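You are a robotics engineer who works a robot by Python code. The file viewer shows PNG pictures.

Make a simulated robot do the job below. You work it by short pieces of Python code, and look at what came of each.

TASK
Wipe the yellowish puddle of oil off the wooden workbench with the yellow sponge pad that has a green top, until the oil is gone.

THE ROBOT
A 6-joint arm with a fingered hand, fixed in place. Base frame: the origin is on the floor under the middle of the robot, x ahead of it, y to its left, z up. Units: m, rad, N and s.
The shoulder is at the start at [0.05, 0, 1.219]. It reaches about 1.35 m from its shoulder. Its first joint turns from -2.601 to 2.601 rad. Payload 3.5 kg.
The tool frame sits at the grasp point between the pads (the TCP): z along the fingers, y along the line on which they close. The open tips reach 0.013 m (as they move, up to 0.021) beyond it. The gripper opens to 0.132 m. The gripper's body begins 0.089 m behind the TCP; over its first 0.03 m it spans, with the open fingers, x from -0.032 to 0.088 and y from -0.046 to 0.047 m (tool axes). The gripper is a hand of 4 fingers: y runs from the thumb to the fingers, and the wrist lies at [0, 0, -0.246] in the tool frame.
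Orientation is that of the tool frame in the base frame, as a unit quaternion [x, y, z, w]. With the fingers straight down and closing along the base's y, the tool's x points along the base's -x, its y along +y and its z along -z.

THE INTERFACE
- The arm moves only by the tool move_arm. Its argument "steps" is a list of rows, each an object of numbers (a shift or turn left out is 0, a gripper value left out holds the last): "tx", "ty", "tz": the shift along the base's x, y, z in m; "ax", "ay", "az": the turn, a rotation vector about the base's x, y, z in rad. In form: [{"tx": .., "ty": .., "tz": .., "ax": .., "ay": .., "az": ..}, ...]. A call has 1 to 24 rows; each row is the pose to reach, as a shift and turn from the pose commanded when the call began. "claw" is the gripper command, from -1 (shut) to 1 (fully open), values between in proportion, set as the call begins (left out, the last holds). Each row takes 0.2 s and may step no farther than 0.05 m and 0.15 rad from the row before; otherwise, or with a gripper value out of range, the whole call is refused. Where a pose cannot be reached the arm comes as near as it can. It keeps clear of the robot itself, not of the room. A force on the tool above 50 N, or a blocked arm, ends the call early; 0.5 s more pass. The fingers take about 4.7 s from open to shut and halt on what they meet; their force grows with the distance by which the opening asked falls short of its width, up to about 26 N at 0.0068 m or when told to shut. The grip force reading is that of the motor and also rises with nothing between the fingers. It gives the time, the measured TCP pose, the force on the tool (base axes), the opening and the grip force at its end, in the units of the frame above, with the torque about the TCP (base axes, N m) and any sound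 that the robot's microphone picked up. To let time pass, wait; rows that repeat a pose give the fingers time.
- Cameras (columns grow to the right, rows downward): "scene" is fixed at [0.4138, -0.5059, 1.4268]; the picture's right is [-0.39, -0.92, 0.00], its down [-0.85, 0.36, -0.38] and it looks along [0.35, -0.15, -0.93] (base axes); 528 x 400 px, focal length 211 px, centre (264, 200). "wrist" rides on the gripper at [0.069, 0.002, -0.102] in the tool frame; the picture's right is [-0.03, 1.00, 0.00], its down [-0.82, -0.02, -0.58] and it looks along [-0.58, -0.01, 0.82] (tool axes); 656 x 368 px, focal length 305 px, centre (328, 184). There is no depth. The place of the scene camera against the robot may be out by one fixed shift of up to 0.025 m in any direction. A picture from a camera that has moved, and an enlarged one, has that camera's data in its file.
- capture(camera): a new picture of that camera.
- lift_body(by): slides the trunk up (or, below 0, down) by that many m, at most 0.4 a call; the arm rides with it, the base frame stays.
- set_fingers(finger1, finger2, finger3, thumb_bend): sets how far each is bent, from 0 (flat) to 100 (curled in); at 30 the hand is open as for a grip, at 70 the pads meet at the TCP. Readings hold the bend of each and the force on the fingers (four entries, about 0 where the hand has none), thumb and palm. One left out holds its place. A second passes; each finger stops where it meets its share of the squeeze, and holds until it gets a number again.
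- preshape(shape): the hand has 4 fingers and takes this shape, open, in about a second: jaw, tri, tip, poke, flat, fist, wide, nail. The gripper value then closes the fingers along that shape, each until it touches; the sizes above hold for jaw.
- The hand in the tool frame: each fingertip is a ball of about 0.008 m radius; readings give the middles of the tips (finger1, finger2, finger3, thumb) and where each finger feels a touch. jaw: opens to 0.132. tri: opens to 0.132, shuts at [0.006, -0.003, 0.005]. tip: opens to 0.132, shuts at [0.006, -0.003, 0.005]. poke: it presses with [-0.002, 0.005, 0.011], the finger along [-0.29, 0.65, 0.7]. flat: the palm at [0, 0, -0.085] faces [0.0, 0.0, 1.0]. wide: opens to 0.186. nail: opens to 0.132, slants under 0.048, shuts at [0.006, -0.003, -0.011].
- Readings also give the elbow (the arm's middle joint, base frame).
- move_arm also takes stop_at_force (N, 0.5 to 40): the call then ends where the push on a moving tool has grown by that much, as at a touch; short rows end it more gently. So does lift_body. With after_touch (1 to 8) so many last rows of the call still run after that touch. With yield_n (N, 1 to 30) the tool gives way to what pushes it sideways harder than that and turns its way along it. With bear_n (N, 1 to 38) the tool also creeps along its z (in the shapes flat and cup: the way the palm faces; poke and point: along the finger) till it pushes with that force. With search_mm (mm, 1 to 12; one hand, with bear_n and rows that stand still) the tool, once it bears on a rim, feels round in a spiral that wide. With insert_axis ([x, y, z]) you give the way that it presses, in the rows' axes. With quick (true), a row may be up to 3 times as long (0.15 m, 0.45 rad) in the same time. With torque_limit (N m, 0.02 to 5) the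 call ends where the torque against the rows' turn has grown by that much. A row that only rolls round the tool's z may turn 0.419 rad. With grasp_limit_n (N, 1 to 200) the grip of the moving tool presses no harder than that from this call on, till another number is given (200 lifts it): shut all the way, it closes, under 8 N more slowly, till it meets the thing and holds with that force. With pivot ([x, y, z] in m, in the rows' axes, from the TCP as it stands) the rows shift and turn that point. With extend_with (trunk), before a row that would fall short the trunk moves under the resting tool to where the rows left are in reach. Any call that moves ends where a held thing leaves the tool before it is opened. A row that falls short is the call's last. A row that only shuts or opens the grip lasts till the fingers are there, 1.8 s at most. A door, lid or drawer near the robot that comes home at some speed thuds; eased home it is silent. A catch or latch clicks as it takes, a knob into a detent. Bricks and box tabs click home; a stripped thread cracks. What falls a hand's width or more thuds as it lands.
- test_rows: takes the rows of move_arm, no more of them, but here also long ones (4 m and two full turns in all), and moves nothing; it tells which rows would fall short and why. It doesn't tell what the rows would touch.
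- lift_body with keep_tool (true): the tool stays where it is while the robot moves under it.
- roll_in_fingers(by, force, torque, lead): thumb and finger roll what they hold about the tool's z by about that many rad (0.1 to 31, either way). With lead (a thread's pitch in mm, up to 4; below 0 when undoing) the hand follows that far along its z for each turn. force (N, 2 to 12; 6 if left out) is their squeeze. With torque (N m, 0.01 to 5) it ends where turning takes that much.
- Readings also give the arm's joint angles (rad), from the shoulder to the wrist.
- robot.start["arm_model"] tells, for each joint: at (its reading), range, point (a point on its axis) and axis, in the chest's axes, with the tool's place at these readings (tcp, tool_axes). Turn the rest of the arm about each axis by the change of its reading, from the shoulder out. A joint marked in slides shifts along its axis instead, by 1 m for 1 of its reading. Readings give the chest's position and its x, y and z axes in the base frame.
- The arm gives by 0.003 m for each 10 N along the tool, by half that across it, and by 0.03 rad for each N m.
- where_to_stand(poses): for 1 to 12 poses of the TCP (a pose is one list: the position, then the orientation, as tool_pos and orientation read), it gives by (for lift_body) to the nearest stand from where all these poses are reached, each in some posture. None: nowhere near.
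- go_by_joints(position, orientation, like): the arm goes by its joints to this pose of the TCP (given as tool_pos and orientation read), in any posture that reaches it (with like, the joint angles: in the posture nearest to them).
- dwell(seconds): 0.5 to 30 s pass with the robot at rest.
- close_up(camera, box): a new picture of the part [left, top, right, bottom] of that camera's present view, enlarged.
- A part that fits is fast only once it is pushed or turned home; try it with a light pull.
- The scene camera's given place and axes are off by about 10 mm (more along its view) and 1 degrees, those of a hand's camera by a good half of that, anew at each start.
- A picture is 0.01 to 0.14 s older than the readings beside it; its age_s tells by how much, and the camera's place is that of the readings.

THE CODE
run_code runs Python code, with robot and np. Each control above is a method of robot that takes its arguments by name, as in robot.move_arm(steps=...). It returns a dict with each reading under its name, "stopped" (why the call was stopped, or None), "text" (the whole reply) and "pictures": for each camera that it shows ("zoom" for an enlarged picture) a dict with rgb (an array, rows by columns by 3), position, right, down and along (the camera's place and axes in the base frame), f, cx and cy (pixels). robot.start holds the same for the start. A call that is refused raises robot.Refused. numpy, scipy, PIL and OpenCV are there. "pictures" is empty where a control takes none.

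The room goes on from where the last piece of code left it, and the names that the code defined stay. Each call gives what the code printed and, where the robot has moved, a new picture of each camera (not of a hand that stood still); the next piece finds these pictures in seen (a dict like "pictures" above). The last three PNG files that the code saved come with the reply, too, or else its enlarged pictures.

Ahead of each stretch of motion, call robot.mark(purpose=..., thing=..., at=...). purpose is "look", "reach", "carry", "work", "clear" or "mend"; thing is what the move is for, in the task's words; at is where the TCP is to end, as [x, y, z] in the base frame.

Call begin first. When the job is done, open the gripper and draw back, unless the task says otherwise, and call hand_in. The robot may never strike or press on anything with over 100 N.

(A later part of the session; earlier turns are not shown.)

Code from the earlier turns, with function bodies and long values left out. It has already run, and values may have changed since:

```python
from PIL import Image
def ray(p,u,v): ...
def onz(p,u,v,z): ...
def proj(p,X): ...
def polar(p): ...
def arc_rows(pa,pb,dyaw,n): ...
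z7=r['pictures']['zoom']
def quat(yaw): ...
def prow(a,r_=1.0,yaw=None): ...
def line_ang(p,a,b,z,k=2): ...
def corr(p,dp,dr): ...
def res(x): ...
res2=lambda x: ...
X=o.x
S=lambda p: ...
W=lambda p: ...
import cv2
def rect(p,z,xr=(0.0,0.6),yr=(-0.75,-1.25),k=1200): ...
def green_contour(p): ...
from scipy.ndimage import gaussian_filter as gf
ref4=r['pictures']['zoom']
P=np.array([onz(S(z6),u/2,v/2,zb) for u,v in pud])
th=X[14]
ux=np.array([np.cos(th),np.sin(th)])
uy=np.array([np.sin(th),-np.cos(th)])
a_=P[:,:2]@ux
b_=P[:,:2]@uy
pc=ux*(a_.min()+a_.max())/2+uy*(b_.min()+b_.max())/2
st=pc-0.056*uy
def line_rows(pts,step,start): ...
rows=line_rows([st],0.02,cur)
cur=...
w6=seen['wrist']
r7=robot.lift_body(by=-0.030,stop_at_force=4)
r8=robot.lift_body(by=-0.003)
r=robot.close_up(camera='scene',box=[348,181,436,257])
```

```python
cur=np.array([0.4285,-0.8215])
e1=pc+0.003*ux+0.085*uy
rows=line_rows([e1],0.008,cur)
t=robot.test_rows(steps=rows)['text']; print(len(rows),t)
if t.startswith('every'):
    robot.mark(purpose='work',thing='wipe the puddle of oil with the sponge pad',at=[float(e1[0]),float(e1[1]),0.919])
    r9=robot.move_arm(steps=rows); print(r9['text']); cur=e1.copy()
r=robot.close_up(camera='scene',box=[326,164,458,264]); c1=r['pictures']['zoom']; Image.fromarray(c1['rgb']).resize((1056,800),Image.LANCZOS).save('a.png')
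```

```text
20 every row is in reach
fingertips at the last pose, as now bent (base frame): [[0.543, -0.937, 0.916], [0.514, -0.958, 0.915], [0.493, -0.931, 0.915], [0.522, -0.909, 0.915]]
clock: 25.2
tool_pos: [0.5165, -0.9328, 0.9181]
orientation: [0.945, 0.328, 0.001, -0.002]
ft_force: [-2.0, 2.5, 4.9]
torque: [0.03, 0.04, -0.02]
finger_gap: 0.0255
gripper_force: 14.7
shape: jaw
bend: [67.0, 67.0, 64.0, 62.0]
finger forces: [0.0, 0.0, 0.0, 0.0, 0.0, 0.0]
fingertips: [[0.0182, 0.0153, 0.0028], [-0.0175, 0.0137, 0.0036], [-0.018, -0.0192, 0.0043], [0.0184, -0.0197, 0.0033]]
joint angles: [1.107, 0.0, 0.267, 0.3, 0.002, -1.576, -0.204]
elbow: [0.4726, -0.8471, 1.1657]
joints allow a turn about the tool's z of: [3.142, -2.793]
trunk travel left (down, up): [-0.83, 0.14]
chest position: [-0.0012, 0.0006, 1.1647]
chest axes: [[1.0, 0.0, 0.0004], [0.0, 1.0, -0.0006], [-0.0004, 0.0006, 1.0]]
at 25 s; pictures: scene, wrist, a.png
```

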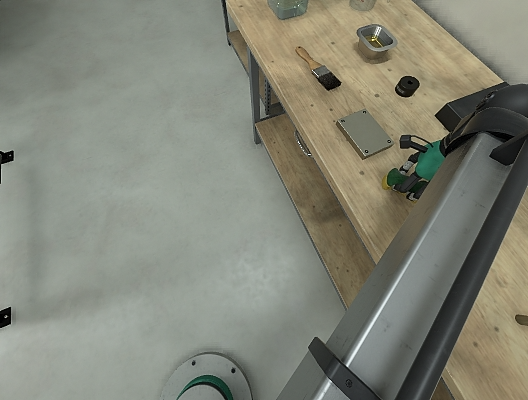

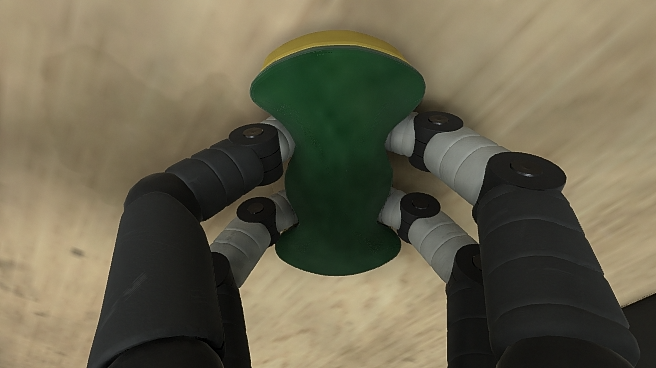

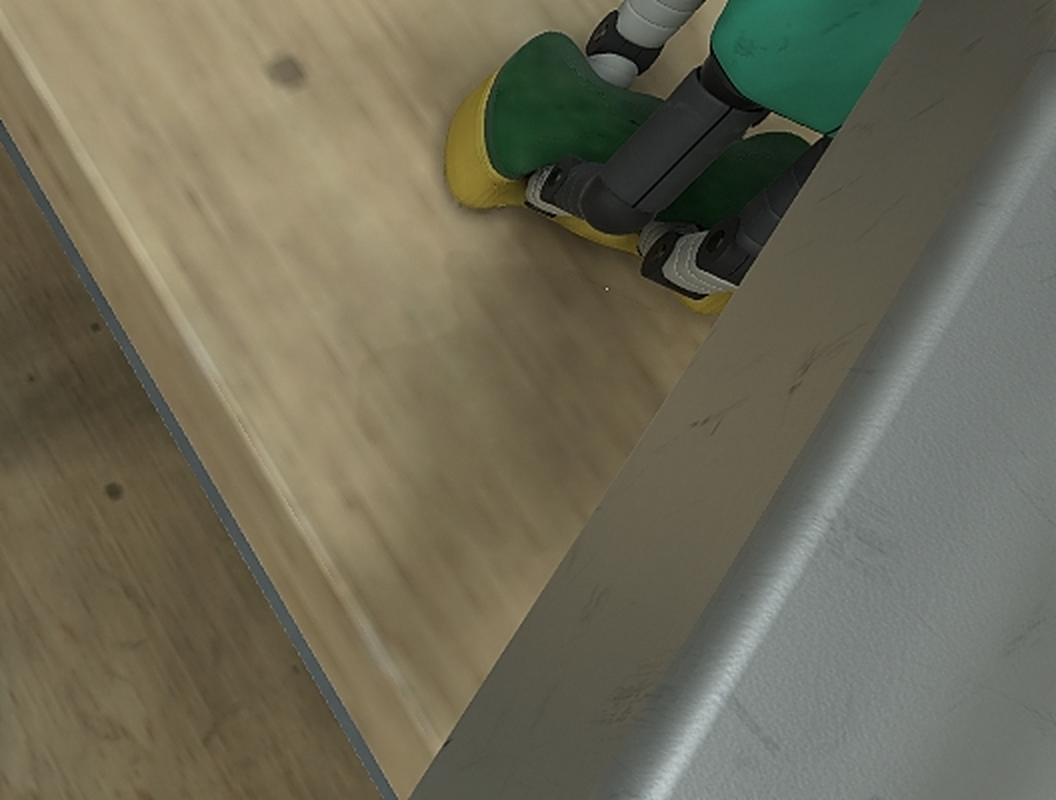

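```python
def rectuv(p,z=0.904,ar=(-0.09,0.09),br=(-0.11,0.16),k=2500):
    bs=np.arange(br[0],br[1],1/k); as_=np.arange(ar[1],ar[0],-1/k)
    B,A=np.meshgrid(bs,as_); XY=pc+A[...,None]*ux+B[...,None]*uy
    D=np.concatenate([XY,np.full_like(A,z)[...,None]],-1)-p['position']
    al=D@p['along']; u=p['cx']+p['f']*(D@p['right'])/al-0.5; v=p['cy']+p['f']*(D@p['down'])/al-0.5
    u[al<0]=-10
    return cv2.remap(np.ascontiguousarray(p['rgb']),u.astype('f4'),v.astype('f4'),cv2.INTER_LINEAR)
def enh(a,g=4,sg=40):
    a=a.astype(float)+1; m=((a[...,0]>70)&(a[...,0]>a[...,2]*1.2)).astype(float)
    l=np.log(gf(a,(1,1,0))); b=gf(l*m[...,None],(sg,sg,0))/(gf(m,sg)[...,None]+1e-6)
    return (np.clip(128+128*g*(l-b),0,255)*m[...,None]).astype('u1')
r=robot.close_up(camera='wrist',box=[0,0,400,224]); cw=r['pictures']['zoom']
Image.fromarray(np.vstack([cw['rgb'],enh(cw['rgb'],5,30)])).resize((984,1104),Image.LANCZOS).save('a.png')
Image.fromarray(np.vstack([np.hstack([enh(rectuv(S(c1))),enh(rectuv(S(ref4)))]),np.hstack([enh(rectuv(W(seen['wrist']))),rectuv(S(z7))])])).save('b.png')
q=np.log((gf(c1['rgb'].astype(float),(1,1,0))+1)/(gf(ref4['rgb'].astype(float),(1,1,0))+1))
Image.fromarray(np.clip(160+q*400,0,255).astype('u1')).resize((1056,800),Image.LANCZOS).save('c.png')
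```

```text
at 25 s; pictures: a.png, b.png, c.png
```

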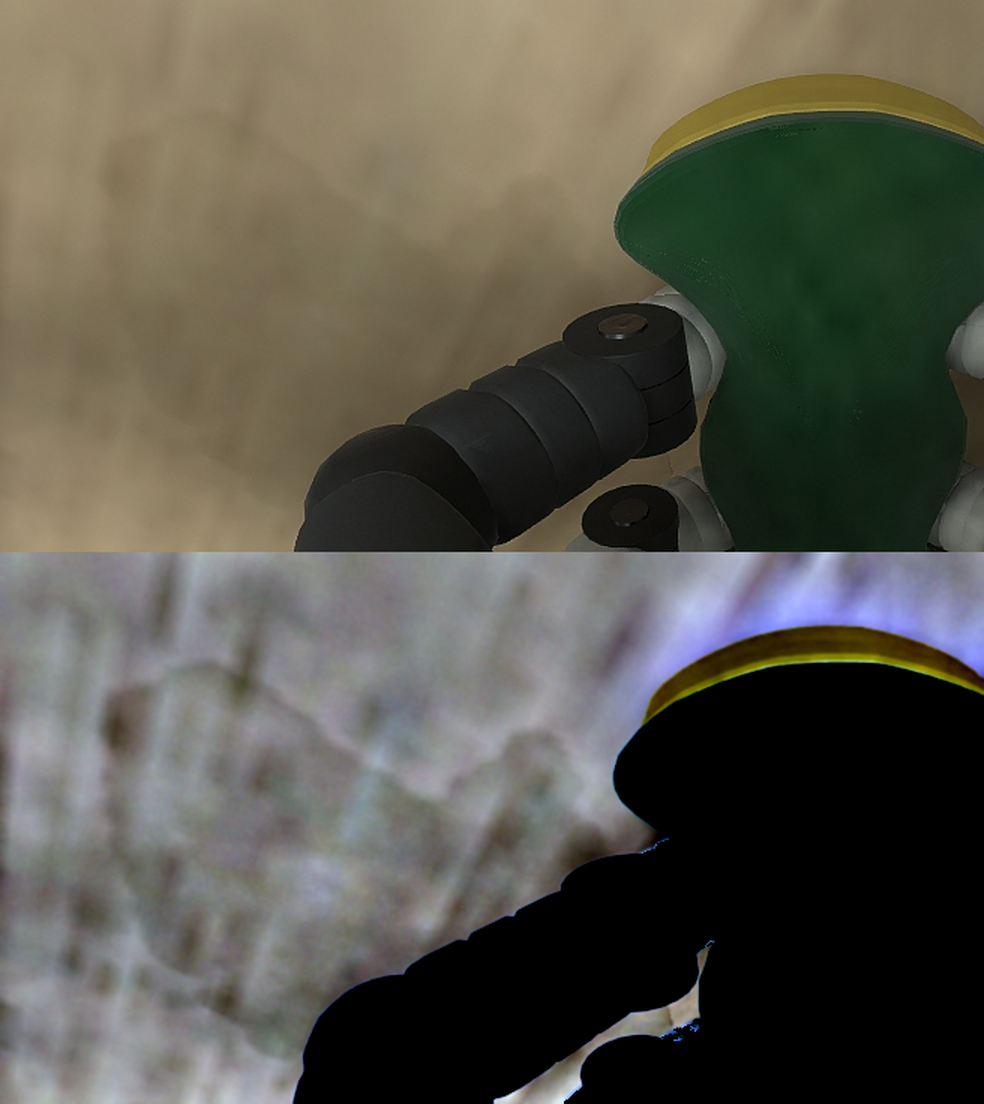

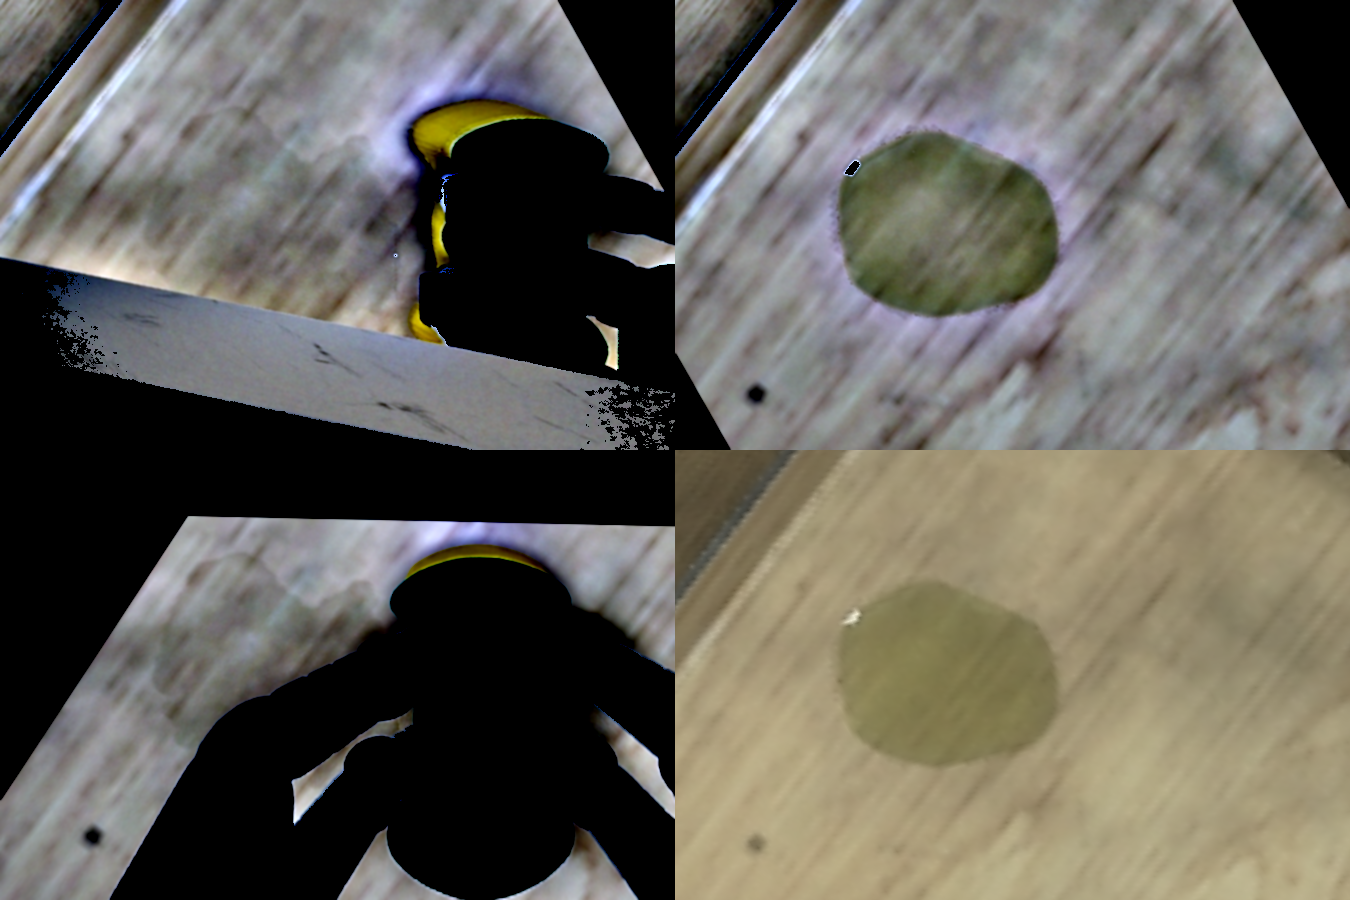

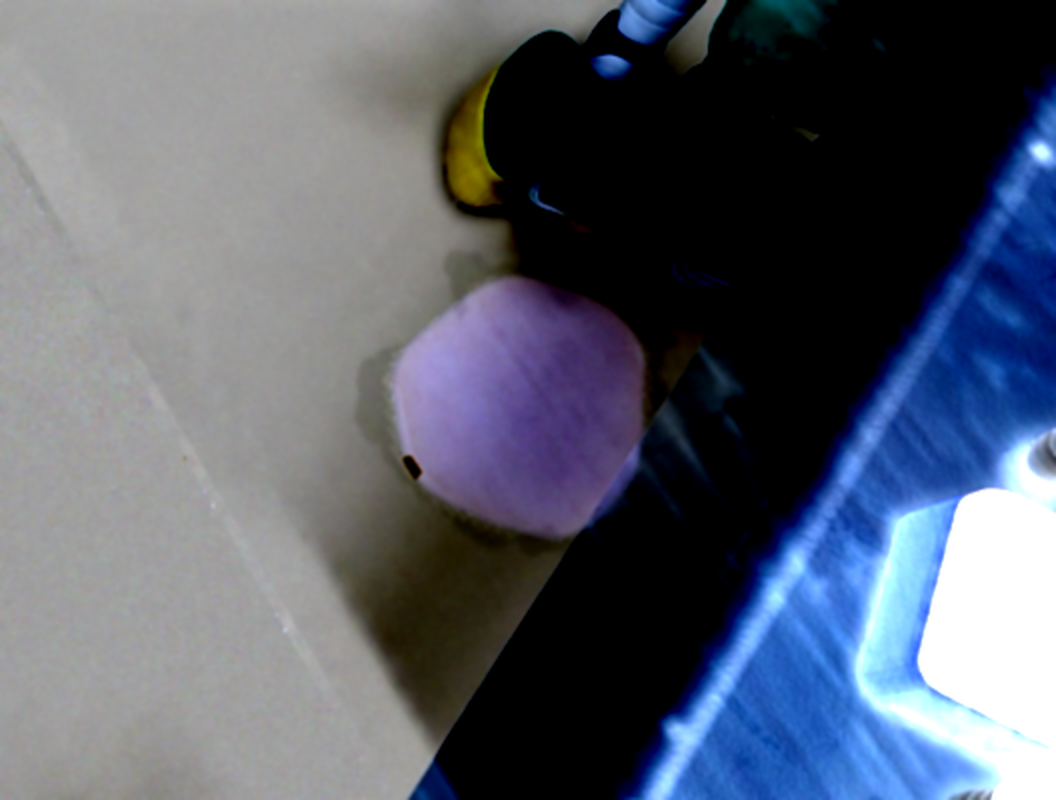

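```python
from scipy.ndimage import gaussian_filter1d as g1
def ab(a,b): return pc+a*ux+b*uy
def path_rows(pts,start,n,smooth=0.006):
    Pn=np.array([start]+list(pts)); L=np.r_[0,np.cumsum(np.linalg.norm(np.diff(Pn,axis=0),axis=1))]
    ss=np.arange(0,L[-1],0.0005); Q=np.stack([np.interp(ss,L,Pn[:,i]) for i in (0,1)],1)
    m=int(4*smooth/0.0005); Qp=np.vstack([2*Q[0]-Q[m:0:-1],Q,2*Q[-1]-Q[-2:-m-2:-1]])
    Q=g1(Qp,smooth/0.0005,axis=0)[m:-m]
    w=np.ones(n); w[0]=w[-1]=0.5
    ts=np.cumsum(w)/w.sum()*ss[-1]
    return [dict(tx=float(np.interp(t,ss,Q[:,0])-start[0]),ty=float(np.interp(t,ss,Q[:,1])-start[1])) for t in ts]
def wipe(pts,n=24):
    global cur
    rows=path_rows(pts,cur,n)
    t=robot.test_rows(steps=rows)['text']
    if not t.startswith('every'): print(t); return None
    robot.mark(purpose='work',thing='wipe the film of oil with the sponge pad',at=[float(pts[-1][0]),float(pts[-1][1]),0.919])
    r=robot.move_arm(steps=rows); cur=np.array(pts[-1])
    print({k:r[k] for k in r if k in('clock','tool_pos','ft_force','finger_gap','stopped') or 'reach' in k or 'sound' in k},cur)
    return None if r['stopped'] else r
r=wipe([ab(0.020,0.06),ab(0.020,-0.040),ab(-0.004,-0.058)])
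if r: r=wipe([ab(-0.018,-0.052),ab(-0.018,0.10)])
r=robot.close_up(camera='scene',box=[326,164,458,264]); c2=r['pictures']['zoom']
r=robot.close_up(camera='wrist',box=[0,0,400,224]); cw=r['pictures']['zoom']
Image.fromarray(np.vstack([cw['rgb'],enh(cw['rgb'],5,30)])).resize((984,1104),Image.LANCZOS).save('a.png')
Image.fromarray(c2['rgb']).resize((1056,800),Image.LANCZOS).save('b.png')
def ratio(a,b,g=400,off=160):
    q=np.log((gf(a['rgb'].astype(float),(1,1,0))+1)/(gf(b['rgb'].astype(float),(1,1,0))+1))
    return np.clip(off+q*g,0,255).astype('u1')
Image.fromarray(np.hstack([ratio(c2,ref4),ratio(c2,c1,400,128)])).resize((1584,600),Image.LANCZOS).save('c.png')
```

```text
{'stopped': None, 'clock': 30.2, 'tool_pos': [0.4281, -0.8266, 0.9189], 'ft_force': [2.6, -0.3, 4.4], 'finger_gap': 0.0255} [ 0.4253 -0.8265]
{'stopped': None, 'clock': 35.5, 'tool_pos': [0.5101, -0.9593, 0.9189], 'ft_force': [-2.2, 2.2, 5.8], 'finger_gap': 0.0255} [ 0.5117 -0.9596]
at 35 s; pictures: scene, wrist, a.png, b.png, c.png
```

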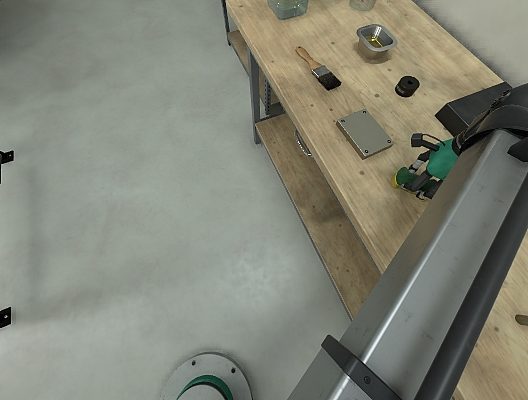

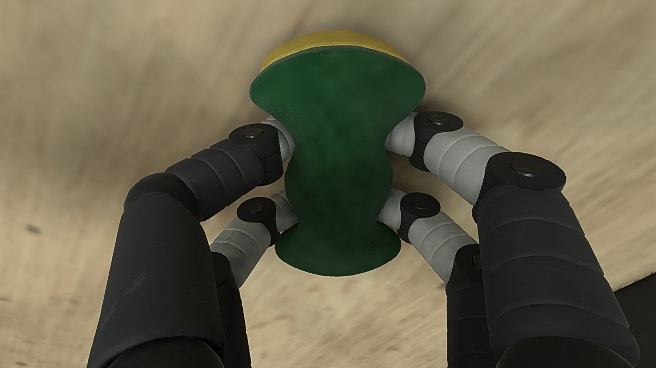

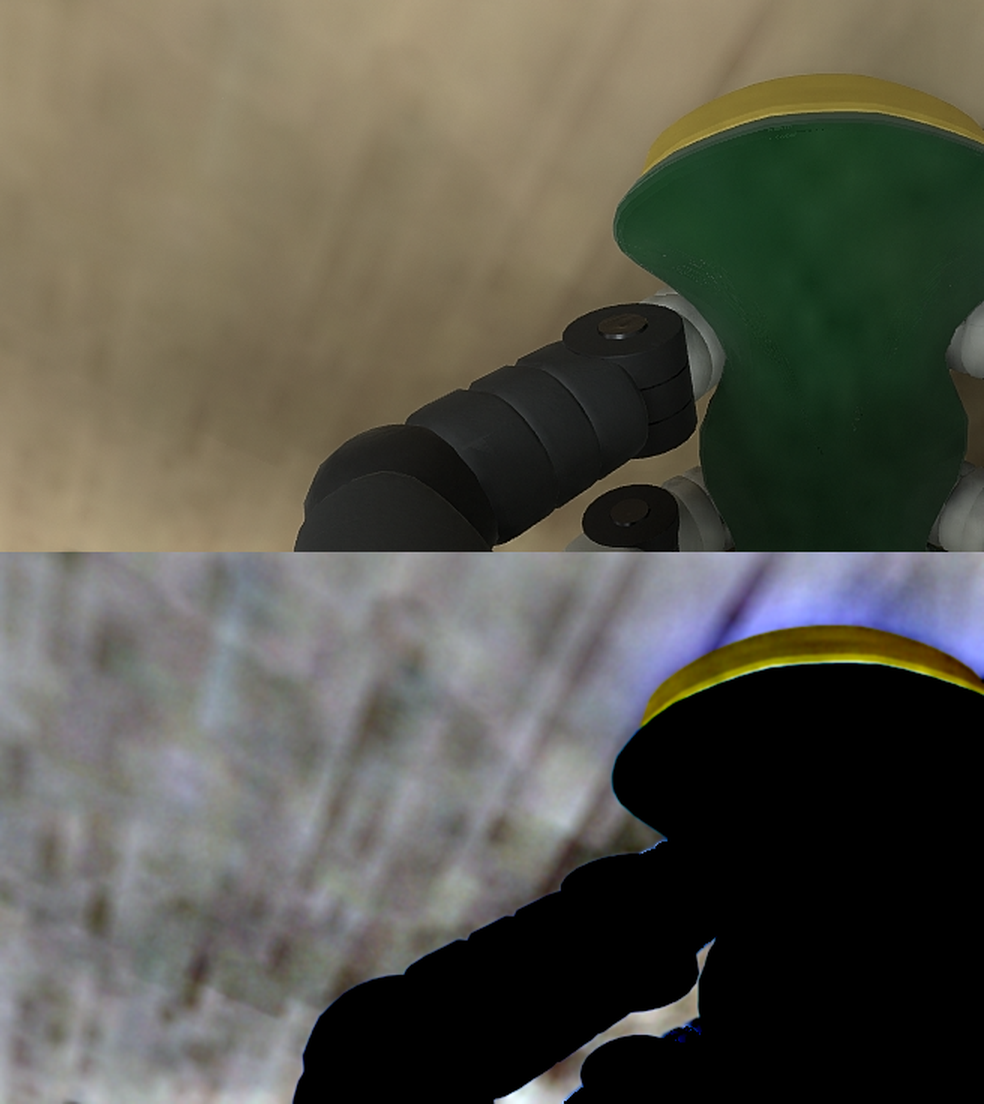

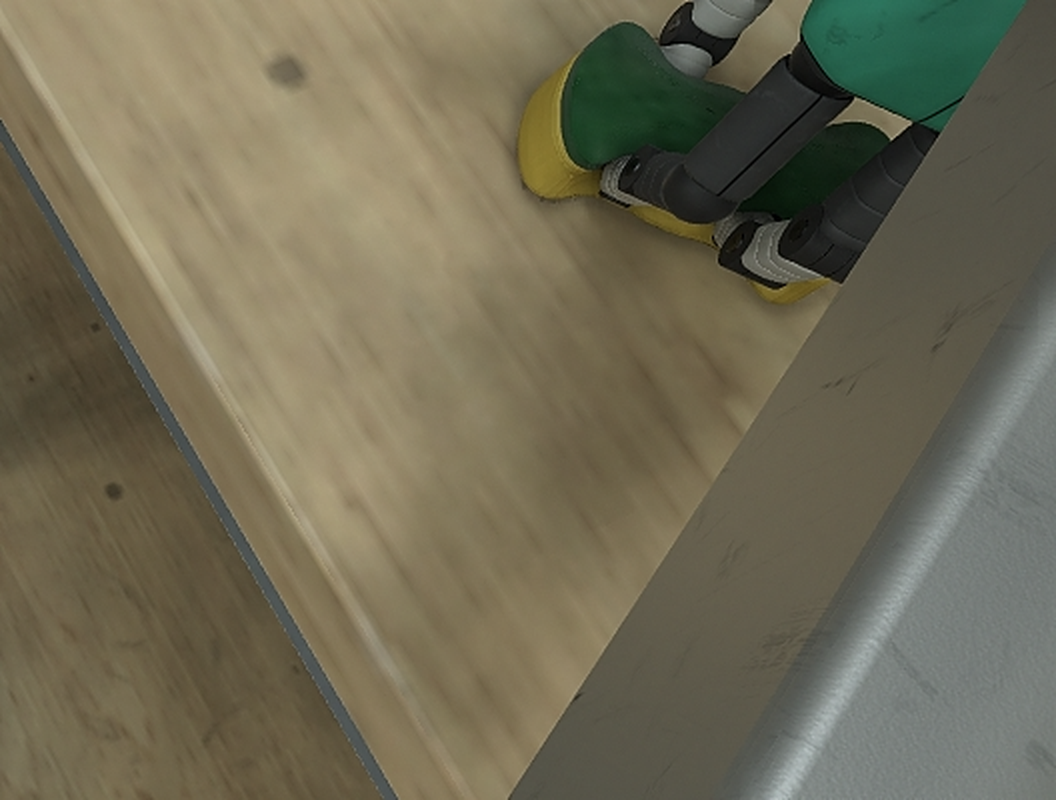

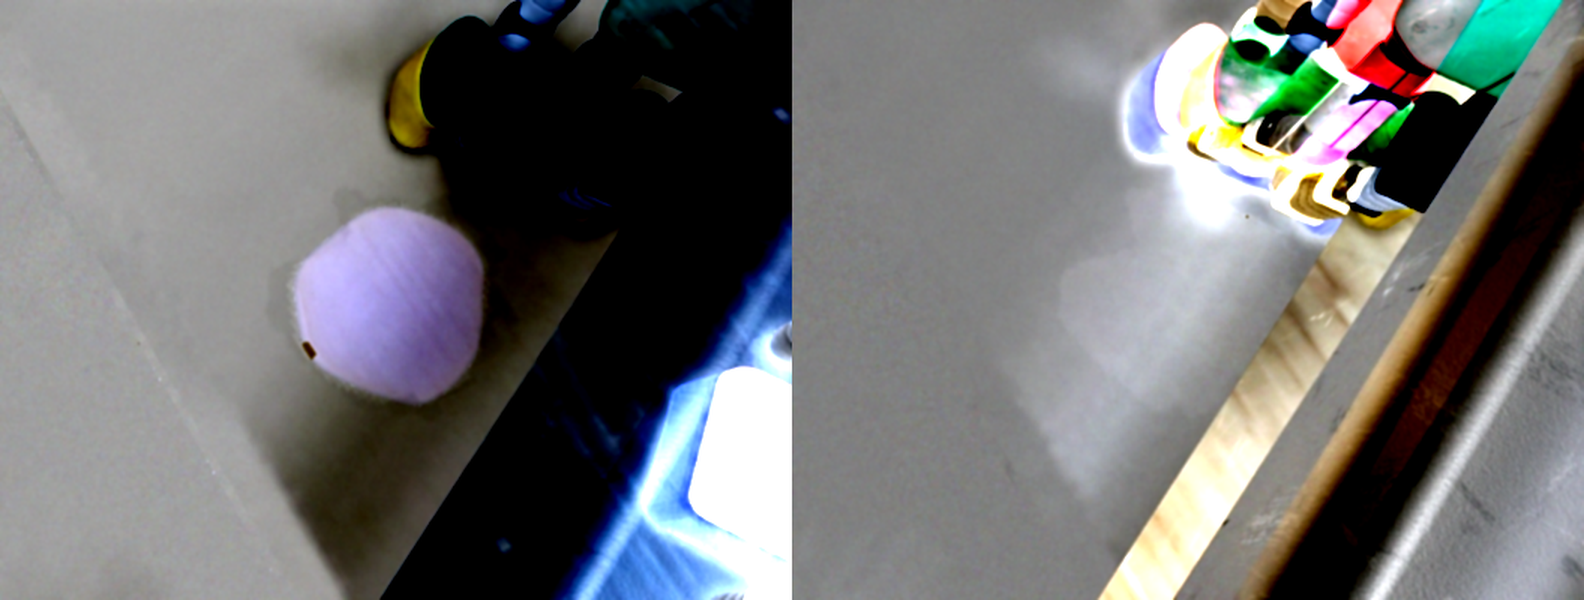

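```python
def avgshot(cam,box,n=4):
    ps=[robot.close_up(camera=cam,box=box)['pictures']['zoom'] for _ in range(n)]
    p=dict(ps[0]); p['rgb']=np.mean([q['rgb'].astype(float) for q in ps],0); return p
def lr(a,b): return np.log((a['rgb'].astype(float)+1)/(b['rgb'].astype(float)+1))
c2=avgshot('scene',[326,164,458,264])
def prof(c):
    q=lr(c,ref4)[186:212].mean((0,2)); return (100*(q[160:194:2]-q[170:177].mean())).round(1)
print(prof(c1)); print(prof(c2))
def hp(a,b,g=3000):
    q=lr(a,b).mean(2); return np.clip(128+g*(gf(q,1.3)-gf(q,6)),0,255).astype('u1')
Image.fromarray(np.hstack([hp(c1,ref4),hp(c2,ref4)])).resize((1584,600),Image.LANCZOS).save('a.png')
Image.fromarray(hp(c2,c1)).resize((1056,800),Image.LANCZOS).save('b.png')
```

```text
[ 1.9  1.6  1.3  1.4  0.8  0.4  0.1 -0.  -0.8 -3.7 -7.  -7.6 -7.7 -8.1
 -8.5 -9.3 -7.3]
[ 0.2  0.1  0.2  0.4  0.2  0.2  0.1 -0.  -0.3 -1.8 -3.4 -3.5 -3.7 -3.8
 -4.  -4.6 -2.4]
at 35 s; pictures: a.png, b.png
```

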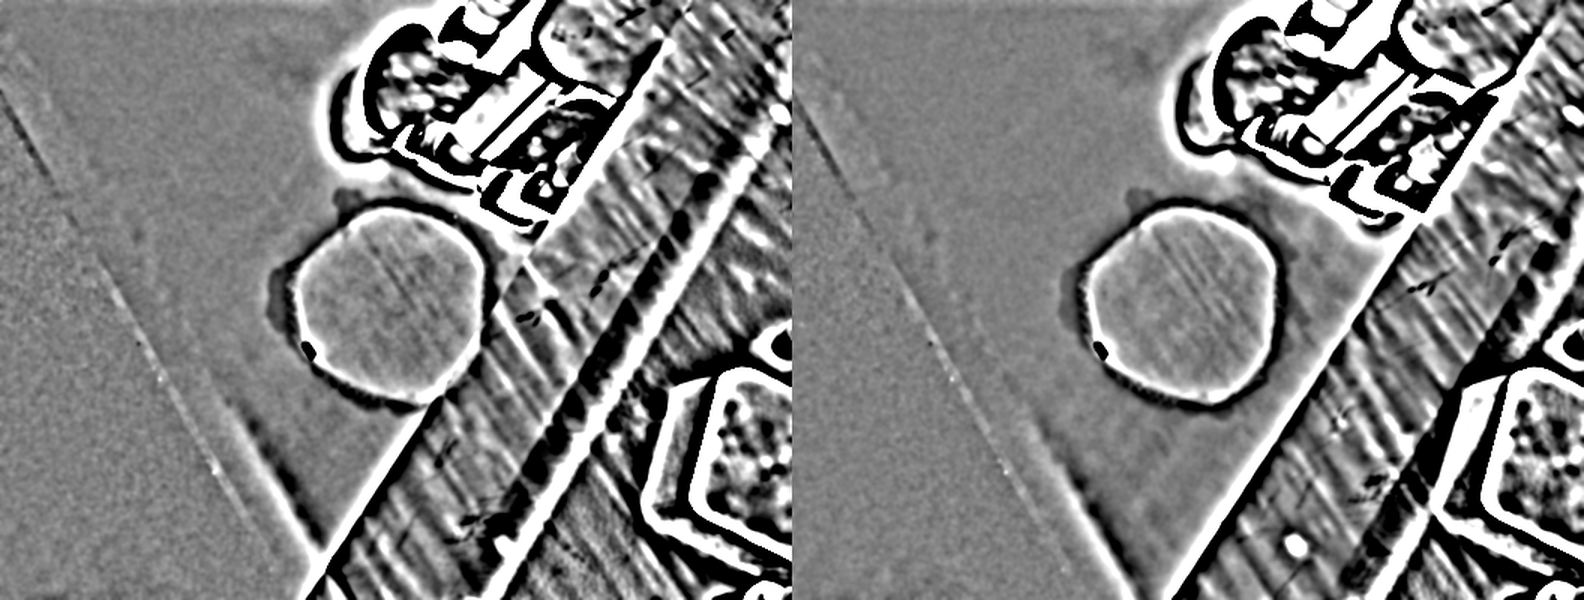

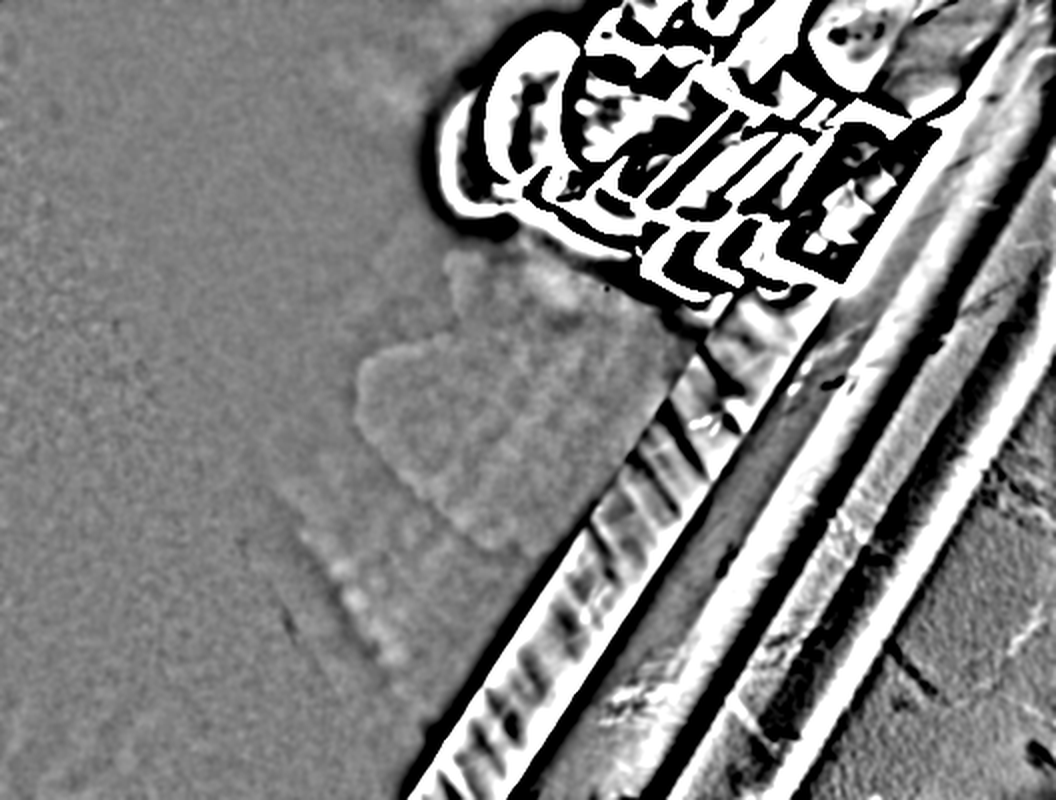

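```python
r=wipe([ab(0.018,0.07),ab(0.018,-0.043),ab(-0.004,-0.060)])
if r: r=wipe([ab(-0.016,-0.054),ab(-0.016,0.08),ab(-0.018,0.10)])
c3=avgshot('scene',[326,164,458,264])
print(prof(c3))
Image.fromarray(np.hstack([hp(c3,ref4),hp(c3,c2)])).resize((1584,600),Image.LANCZOS).save('a.png')
Image.fromarray(ratio(c3,c2,1500,128)).resize((1056,800),Image.LANCZOS).save('b.png')
```

```text
{'stopped': None, 'clock': 40.6, 'tool_pos': [0.4271, -0.824, 0.919], 'ft_force': [2.6, -0.3, 4.6], 'finger_gap': 0.0254} [ 0.4241 -0.825 ]
{'stopped': None, 'clock': 45.7, 'tool_pos': [0.5114, -0.9589, 0.9187], 'ft_force': [-1.1, 3.3, 5.4], 'finger_gap': 0.0255} [ 0.5117 -0.9596]
[ 0.2  0.1  0.2  0.4  0.2  0.1  0.1 -0.1 -0.2 -0.7 -1.3 -1.4 -1.6 -1.9
 -1.9 -2.6 -0.4]
at 46 s; pictures: scene, wrist, a.png, b.png
```

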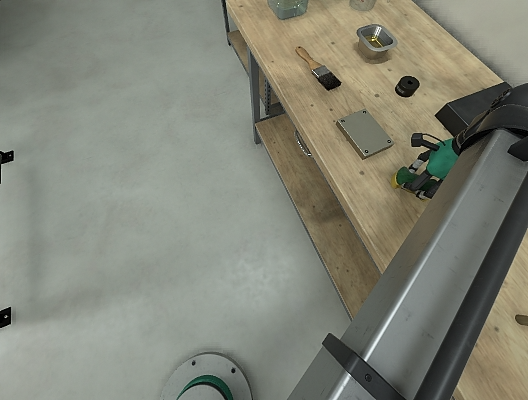

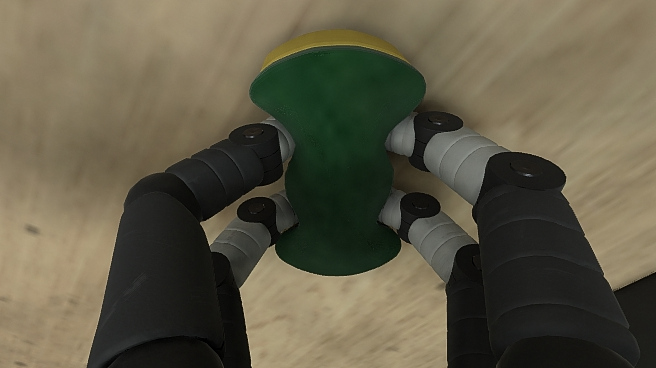

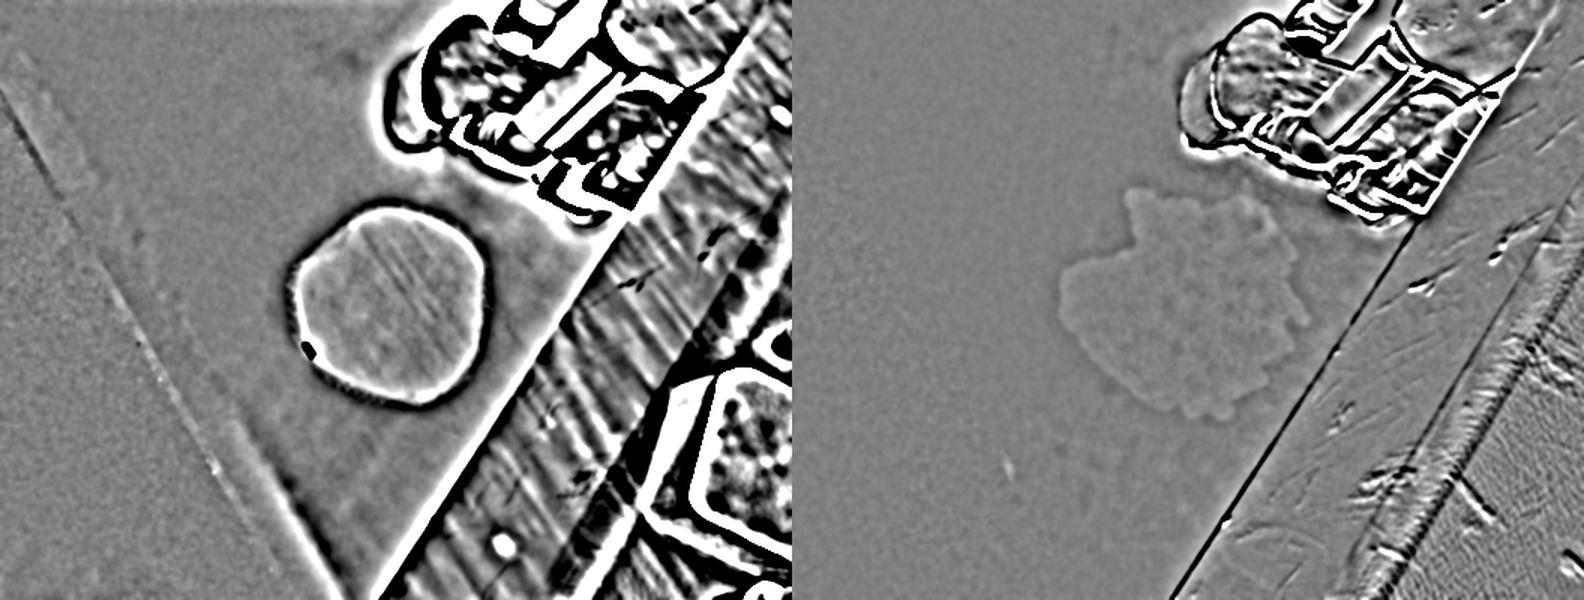

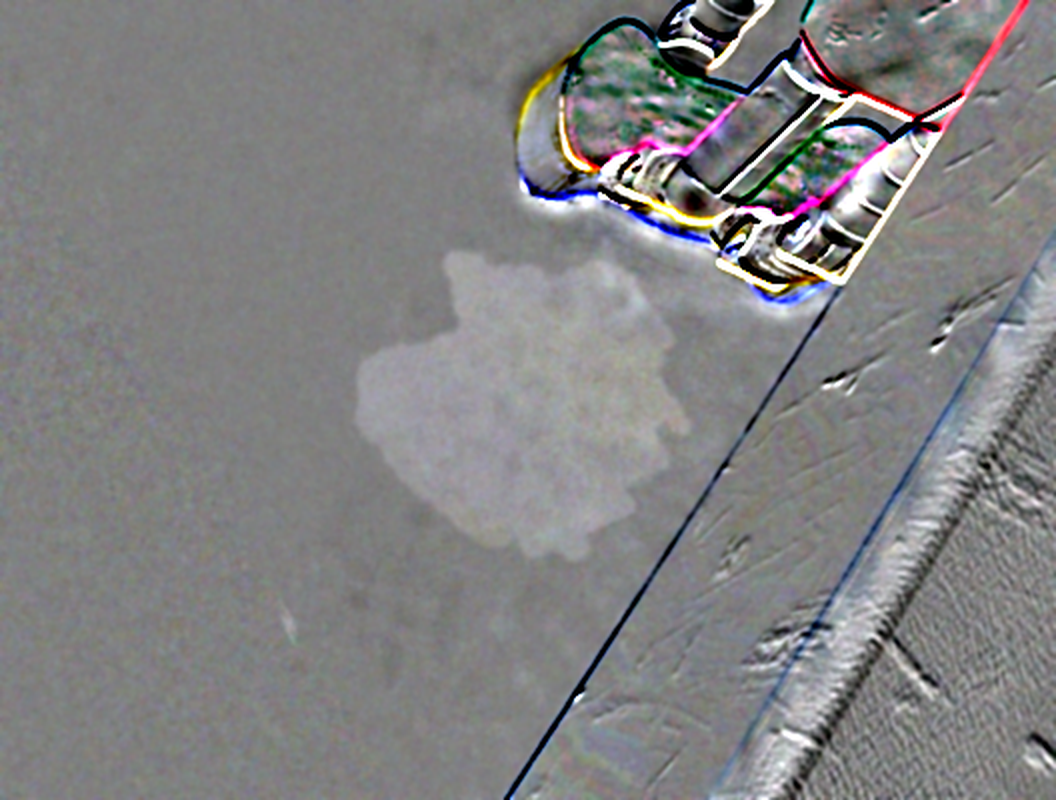

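```python
home=np.array([0.3362,-0.9575])
robot.mark(purpose='carry',thing='yellow sponge pad back to its place on the workbench',at=[0.336,-0.957,0.923])
r=robot.lift_body(by=0.03); print(r['text'])
rows=line_rows([home],0.018,cur)
t=robot.test_rows(steps=rows)['text']; print(t)
if t.startswith('every') and not r['stopped']:
    r10=robot.move_arm(steps=rows); print(r10['text']); cur=home.copy()
c4=avgshot('scene',[326,164,458,264])
print(prof(c4))
Image.fromarray(np.hstack([hp(c4,ref4),hp(c4,c3)])).resize((1584,600),Image.LANCZOS).save('a.png')
Image.fromarray(ratio(c4,ref4,1000,128)).resize((1056,800),Image.LANCZOS).save('b.png')
Image.fromarray(c4['rgb'].astype('u1')).resize((1056,800),Image.LANCZOS).save('c.png')
```

```text
clock: 46.5
tool_pos: [0.5133, -0.9599, 0.9502]
orientation: [0.945, 0.328, 0.001, -0.001]
ft_force: [-0.8, -0.7, -0.3]
torque: [0.0, 0.04, 0.02]
finger_gap: 0.0255
gripper_force: 15.1
shape: jaw
bend: [66.0, 67.0, 64.0, 62.0]
finger forces: [0.0, 0.0, 0.0, 0.0, 0.0, 0.1]
fingertips: [[0.018, 0.0151, 0.004], [-0.0175, 0.0137, 0.0036], [-0.018, -0.0192, 0.0043], [0.0181, -0.0201, 0.0043]]
joint angles: [1.122, 0.0, 0.279, 0.307, 0.003, -1.573, -0.22]
elbow: [0.4686, -0.8712, 1.197]
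trunk travel left (down, up): [-0.86, 0.11]
chest position: [-0.0, 0.0001, 1.1948]
chest axes: [[1.0, 0.0, 0.0001], [0.0, 1.0, -0.0001], [-0.0001, 0.0001, 1.0]]
every row is in reach
fingertips at the last pose, as now bent (base frame): [[0.361, -0.959, 0.945], [0.332, -0.98, 0.945], [0.311, -0.955, 0.945], [0.339, -0.931, 0.945]]
clock: 49.2
tool_pos: [0.3364, -0.9569, 0.9486]
orientation: [0.945, 0.328, 0.001, -0.001]
ft_force: [-0.4, 0.0, -0.2]
torque: [0.01, -0.05, -0.02]
finger_gap: 0.0253
gripper_force: 15.0
shape: jaw
bend: [66.0, 67.0, 63.0, 62.0]
finger forces: [0.1, 0.0, 0.1, 0.1, 0.0, 0.1]
fingertips: [[0.018, 0.0151, 0.004], [-0.0175, 0.0137, 0.0036], [-0.018, -0.0192, 0.0043], [0.0181, -0.0201, 0.0043]]
joint angles: [1.281, 0.0, 0.246, 0.272, 0.003, -1.573, -0.379]
elbow: [0.3093, -0.8623, 1.1968]
joints allow a turn about the tool's z of: [3.316, -2.618]
trunk travel left (down, up): [-0.86, 0.11]
chest position: [0.0006, 0.0005, 1.1946]
chest axes: [[1.0, 0.0, 0.0001], [0.0, 1.0, 0.0001], [-0.0001, -0.0001, 1.0]]
[-0.  -0.2  0.   0.2 -0.1  0.  -0.  -0.1  0.1 -0.4 -0.7 -0.7 -0.7 -0.5
 -0.3 -0.5  1.9]
at 49 s; pictures: scene, wrist, a.png, b.png, c.png
```

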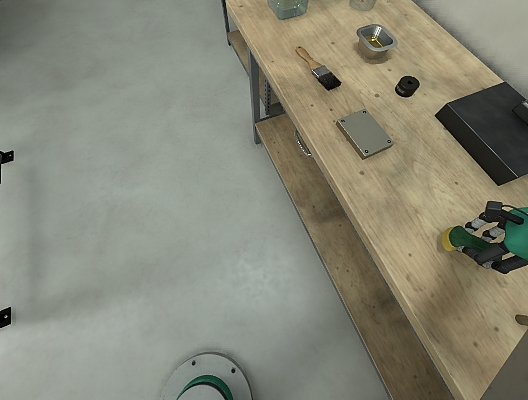

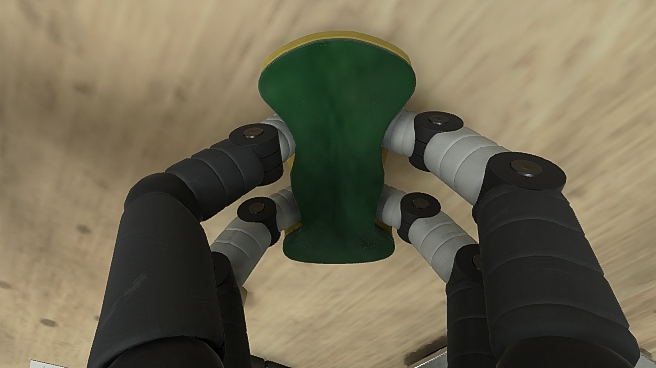

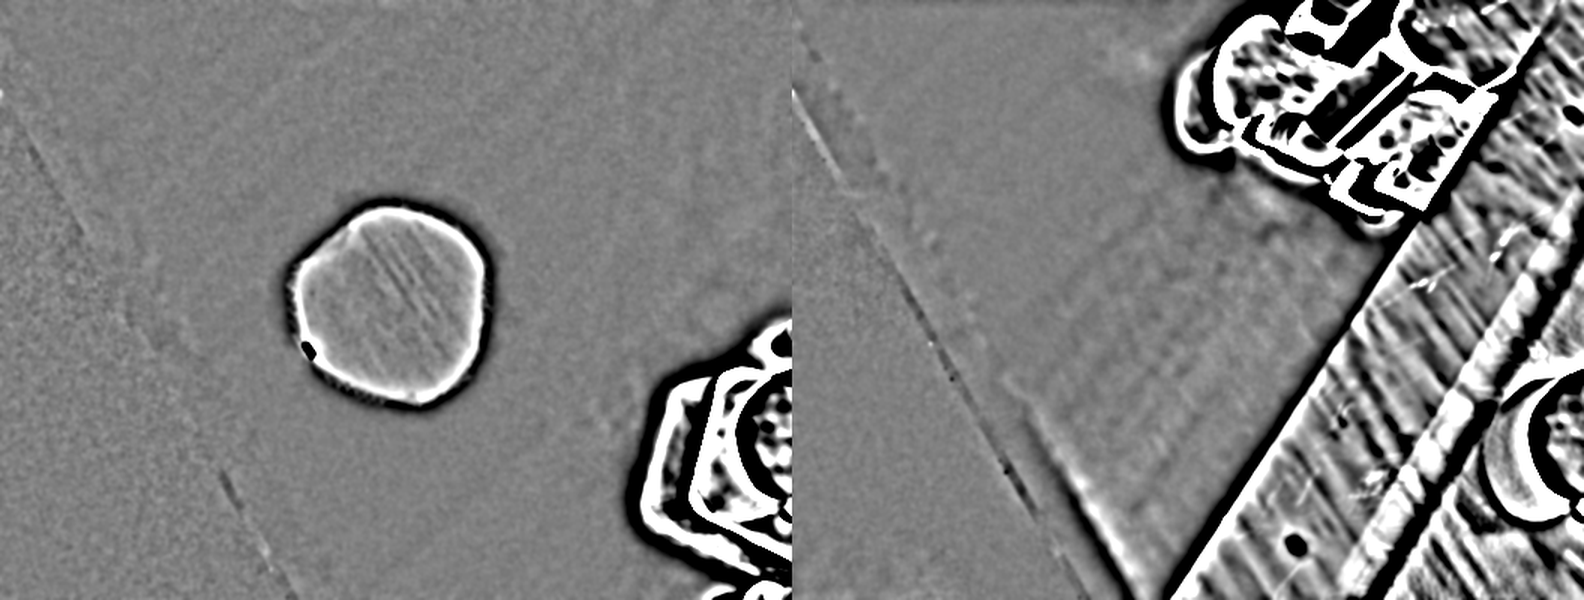

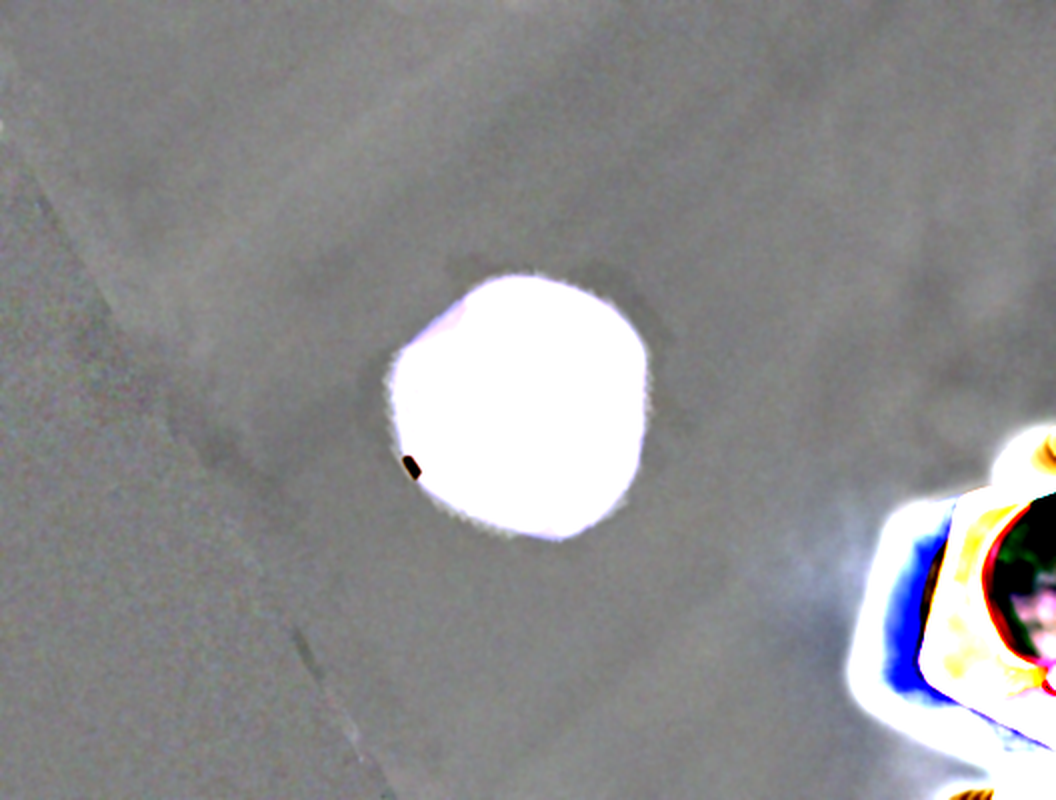

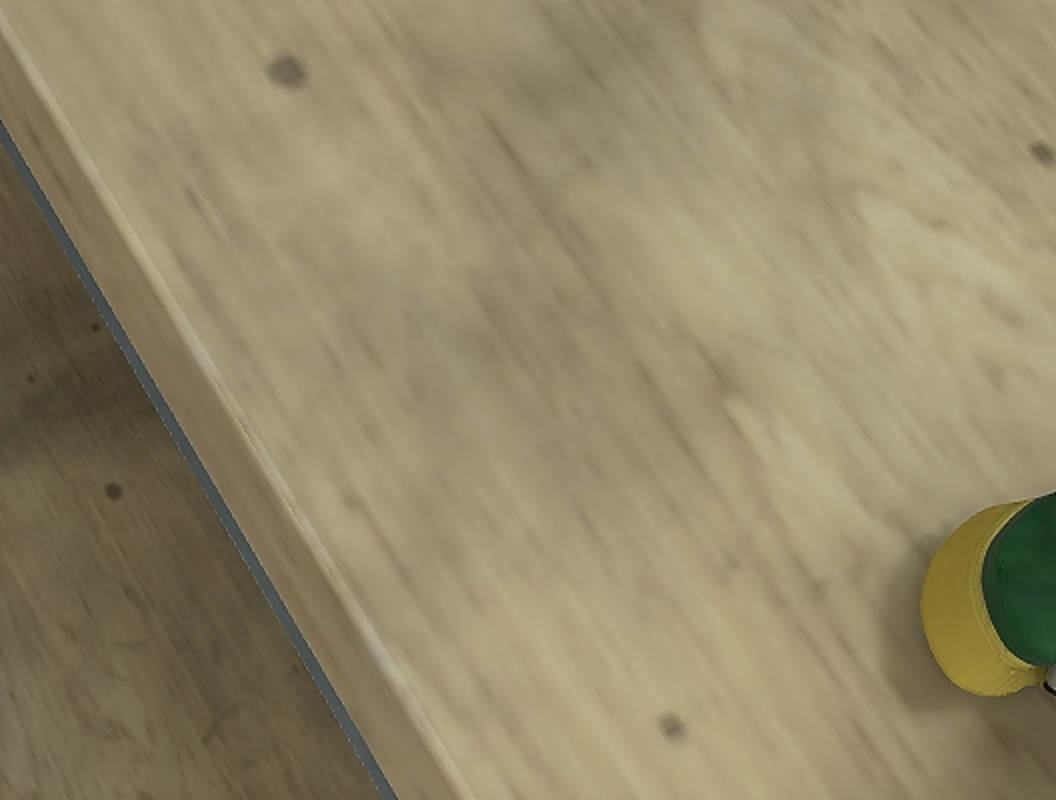

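```python
r=robot.lift_body(by=-0.0262); print(r['text'])
robot.mark(purpose='clear',thing='let go of the yellow sponge pad',at=[0.336,-0.957,1.043])
r=robot.move_arm(steps=[dict(tx=0.0)],claw=1); print(r['text'])
```

```text
clock: 50.0
tool_pos: [0.3365, -0.9566, 0.9225]
orientation: [0.945, 0.328, 0.001, -0.001]
ft_force: [-0.6, 0.5, 4.2]
torque: [0.03, -0.02, -0.02]
finger_gap: 0.0253
gripper_force: 14.9
shape: jaw
bend: [66.0, 67.0, 64.0, 62.0]
finger forces: [0.0, 0.0, 0.0, 0.0, 0.0, 0.0]
fingertips: [[0.018, 0.0151, 0.004], [-0.0175, 0.0137, 0.0036], [-0.018, -0.0192, 0.0043], [0.0181, -0.0201, 0.0043]]
joint angles: [1.281, 0.0, 0.246, 0.274, 0.002, -1.573, -0.379]
elbow: [0.3069, -0.862, 1.1696]
trunk travel left (down, up): [-0.834, 0.136]
chest position: [0.0012, 0.0008, 1.169]
chest axes: [[1.0, 0.0, 0.0002], [0.0, 1.0, -0.0004], [-0.0002, 0.0004, 1.0]]
clock: 51.2
tool_pos: [0.3367, -0.9569, 0.9225]
orientation: [0.945, 0.328, 0.001, -0.001]
ft_force: [-0.8, -0.3, 0.1]
mean force: [-0.28, -0.33, 1.15]
torque: [-0.03, 0.01, 0.0]
finger_gap: 0.132
gripper_force: 0.0
shape: jaw
bend: [29.0, 30.0, 29.0, 30.0]
finger forces: [0.0, 0.0, 0.1, 0.0, 0.0, 0.1]
fingertips: [[0.0178, 0.0749, 0.0048], [-0.0175, 0.0735, 0.0055], [-0.0178, -0.075, 0.0051], [0.0176, -0.0754, 0.0052]]
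joint angles: [1.281, 0.0, 0.246, 0.274, 0.002, -1.573, -0.379]
elbow: [0.3069, -0.862, 1.1696]
joints allow a turn about the tool's z of: [3.316, -2.618]
trunk travel left (down, up): [-0.834, 0.136]
chest position: [0.0014, 0.0004, 1.1694]
chest axes: [[1.0, 0.0, 0.0], [0.0, 1.0, 0.0], [0.0, 0.0, 1.0]]
at 51 s; pictures: scene, wrist
```

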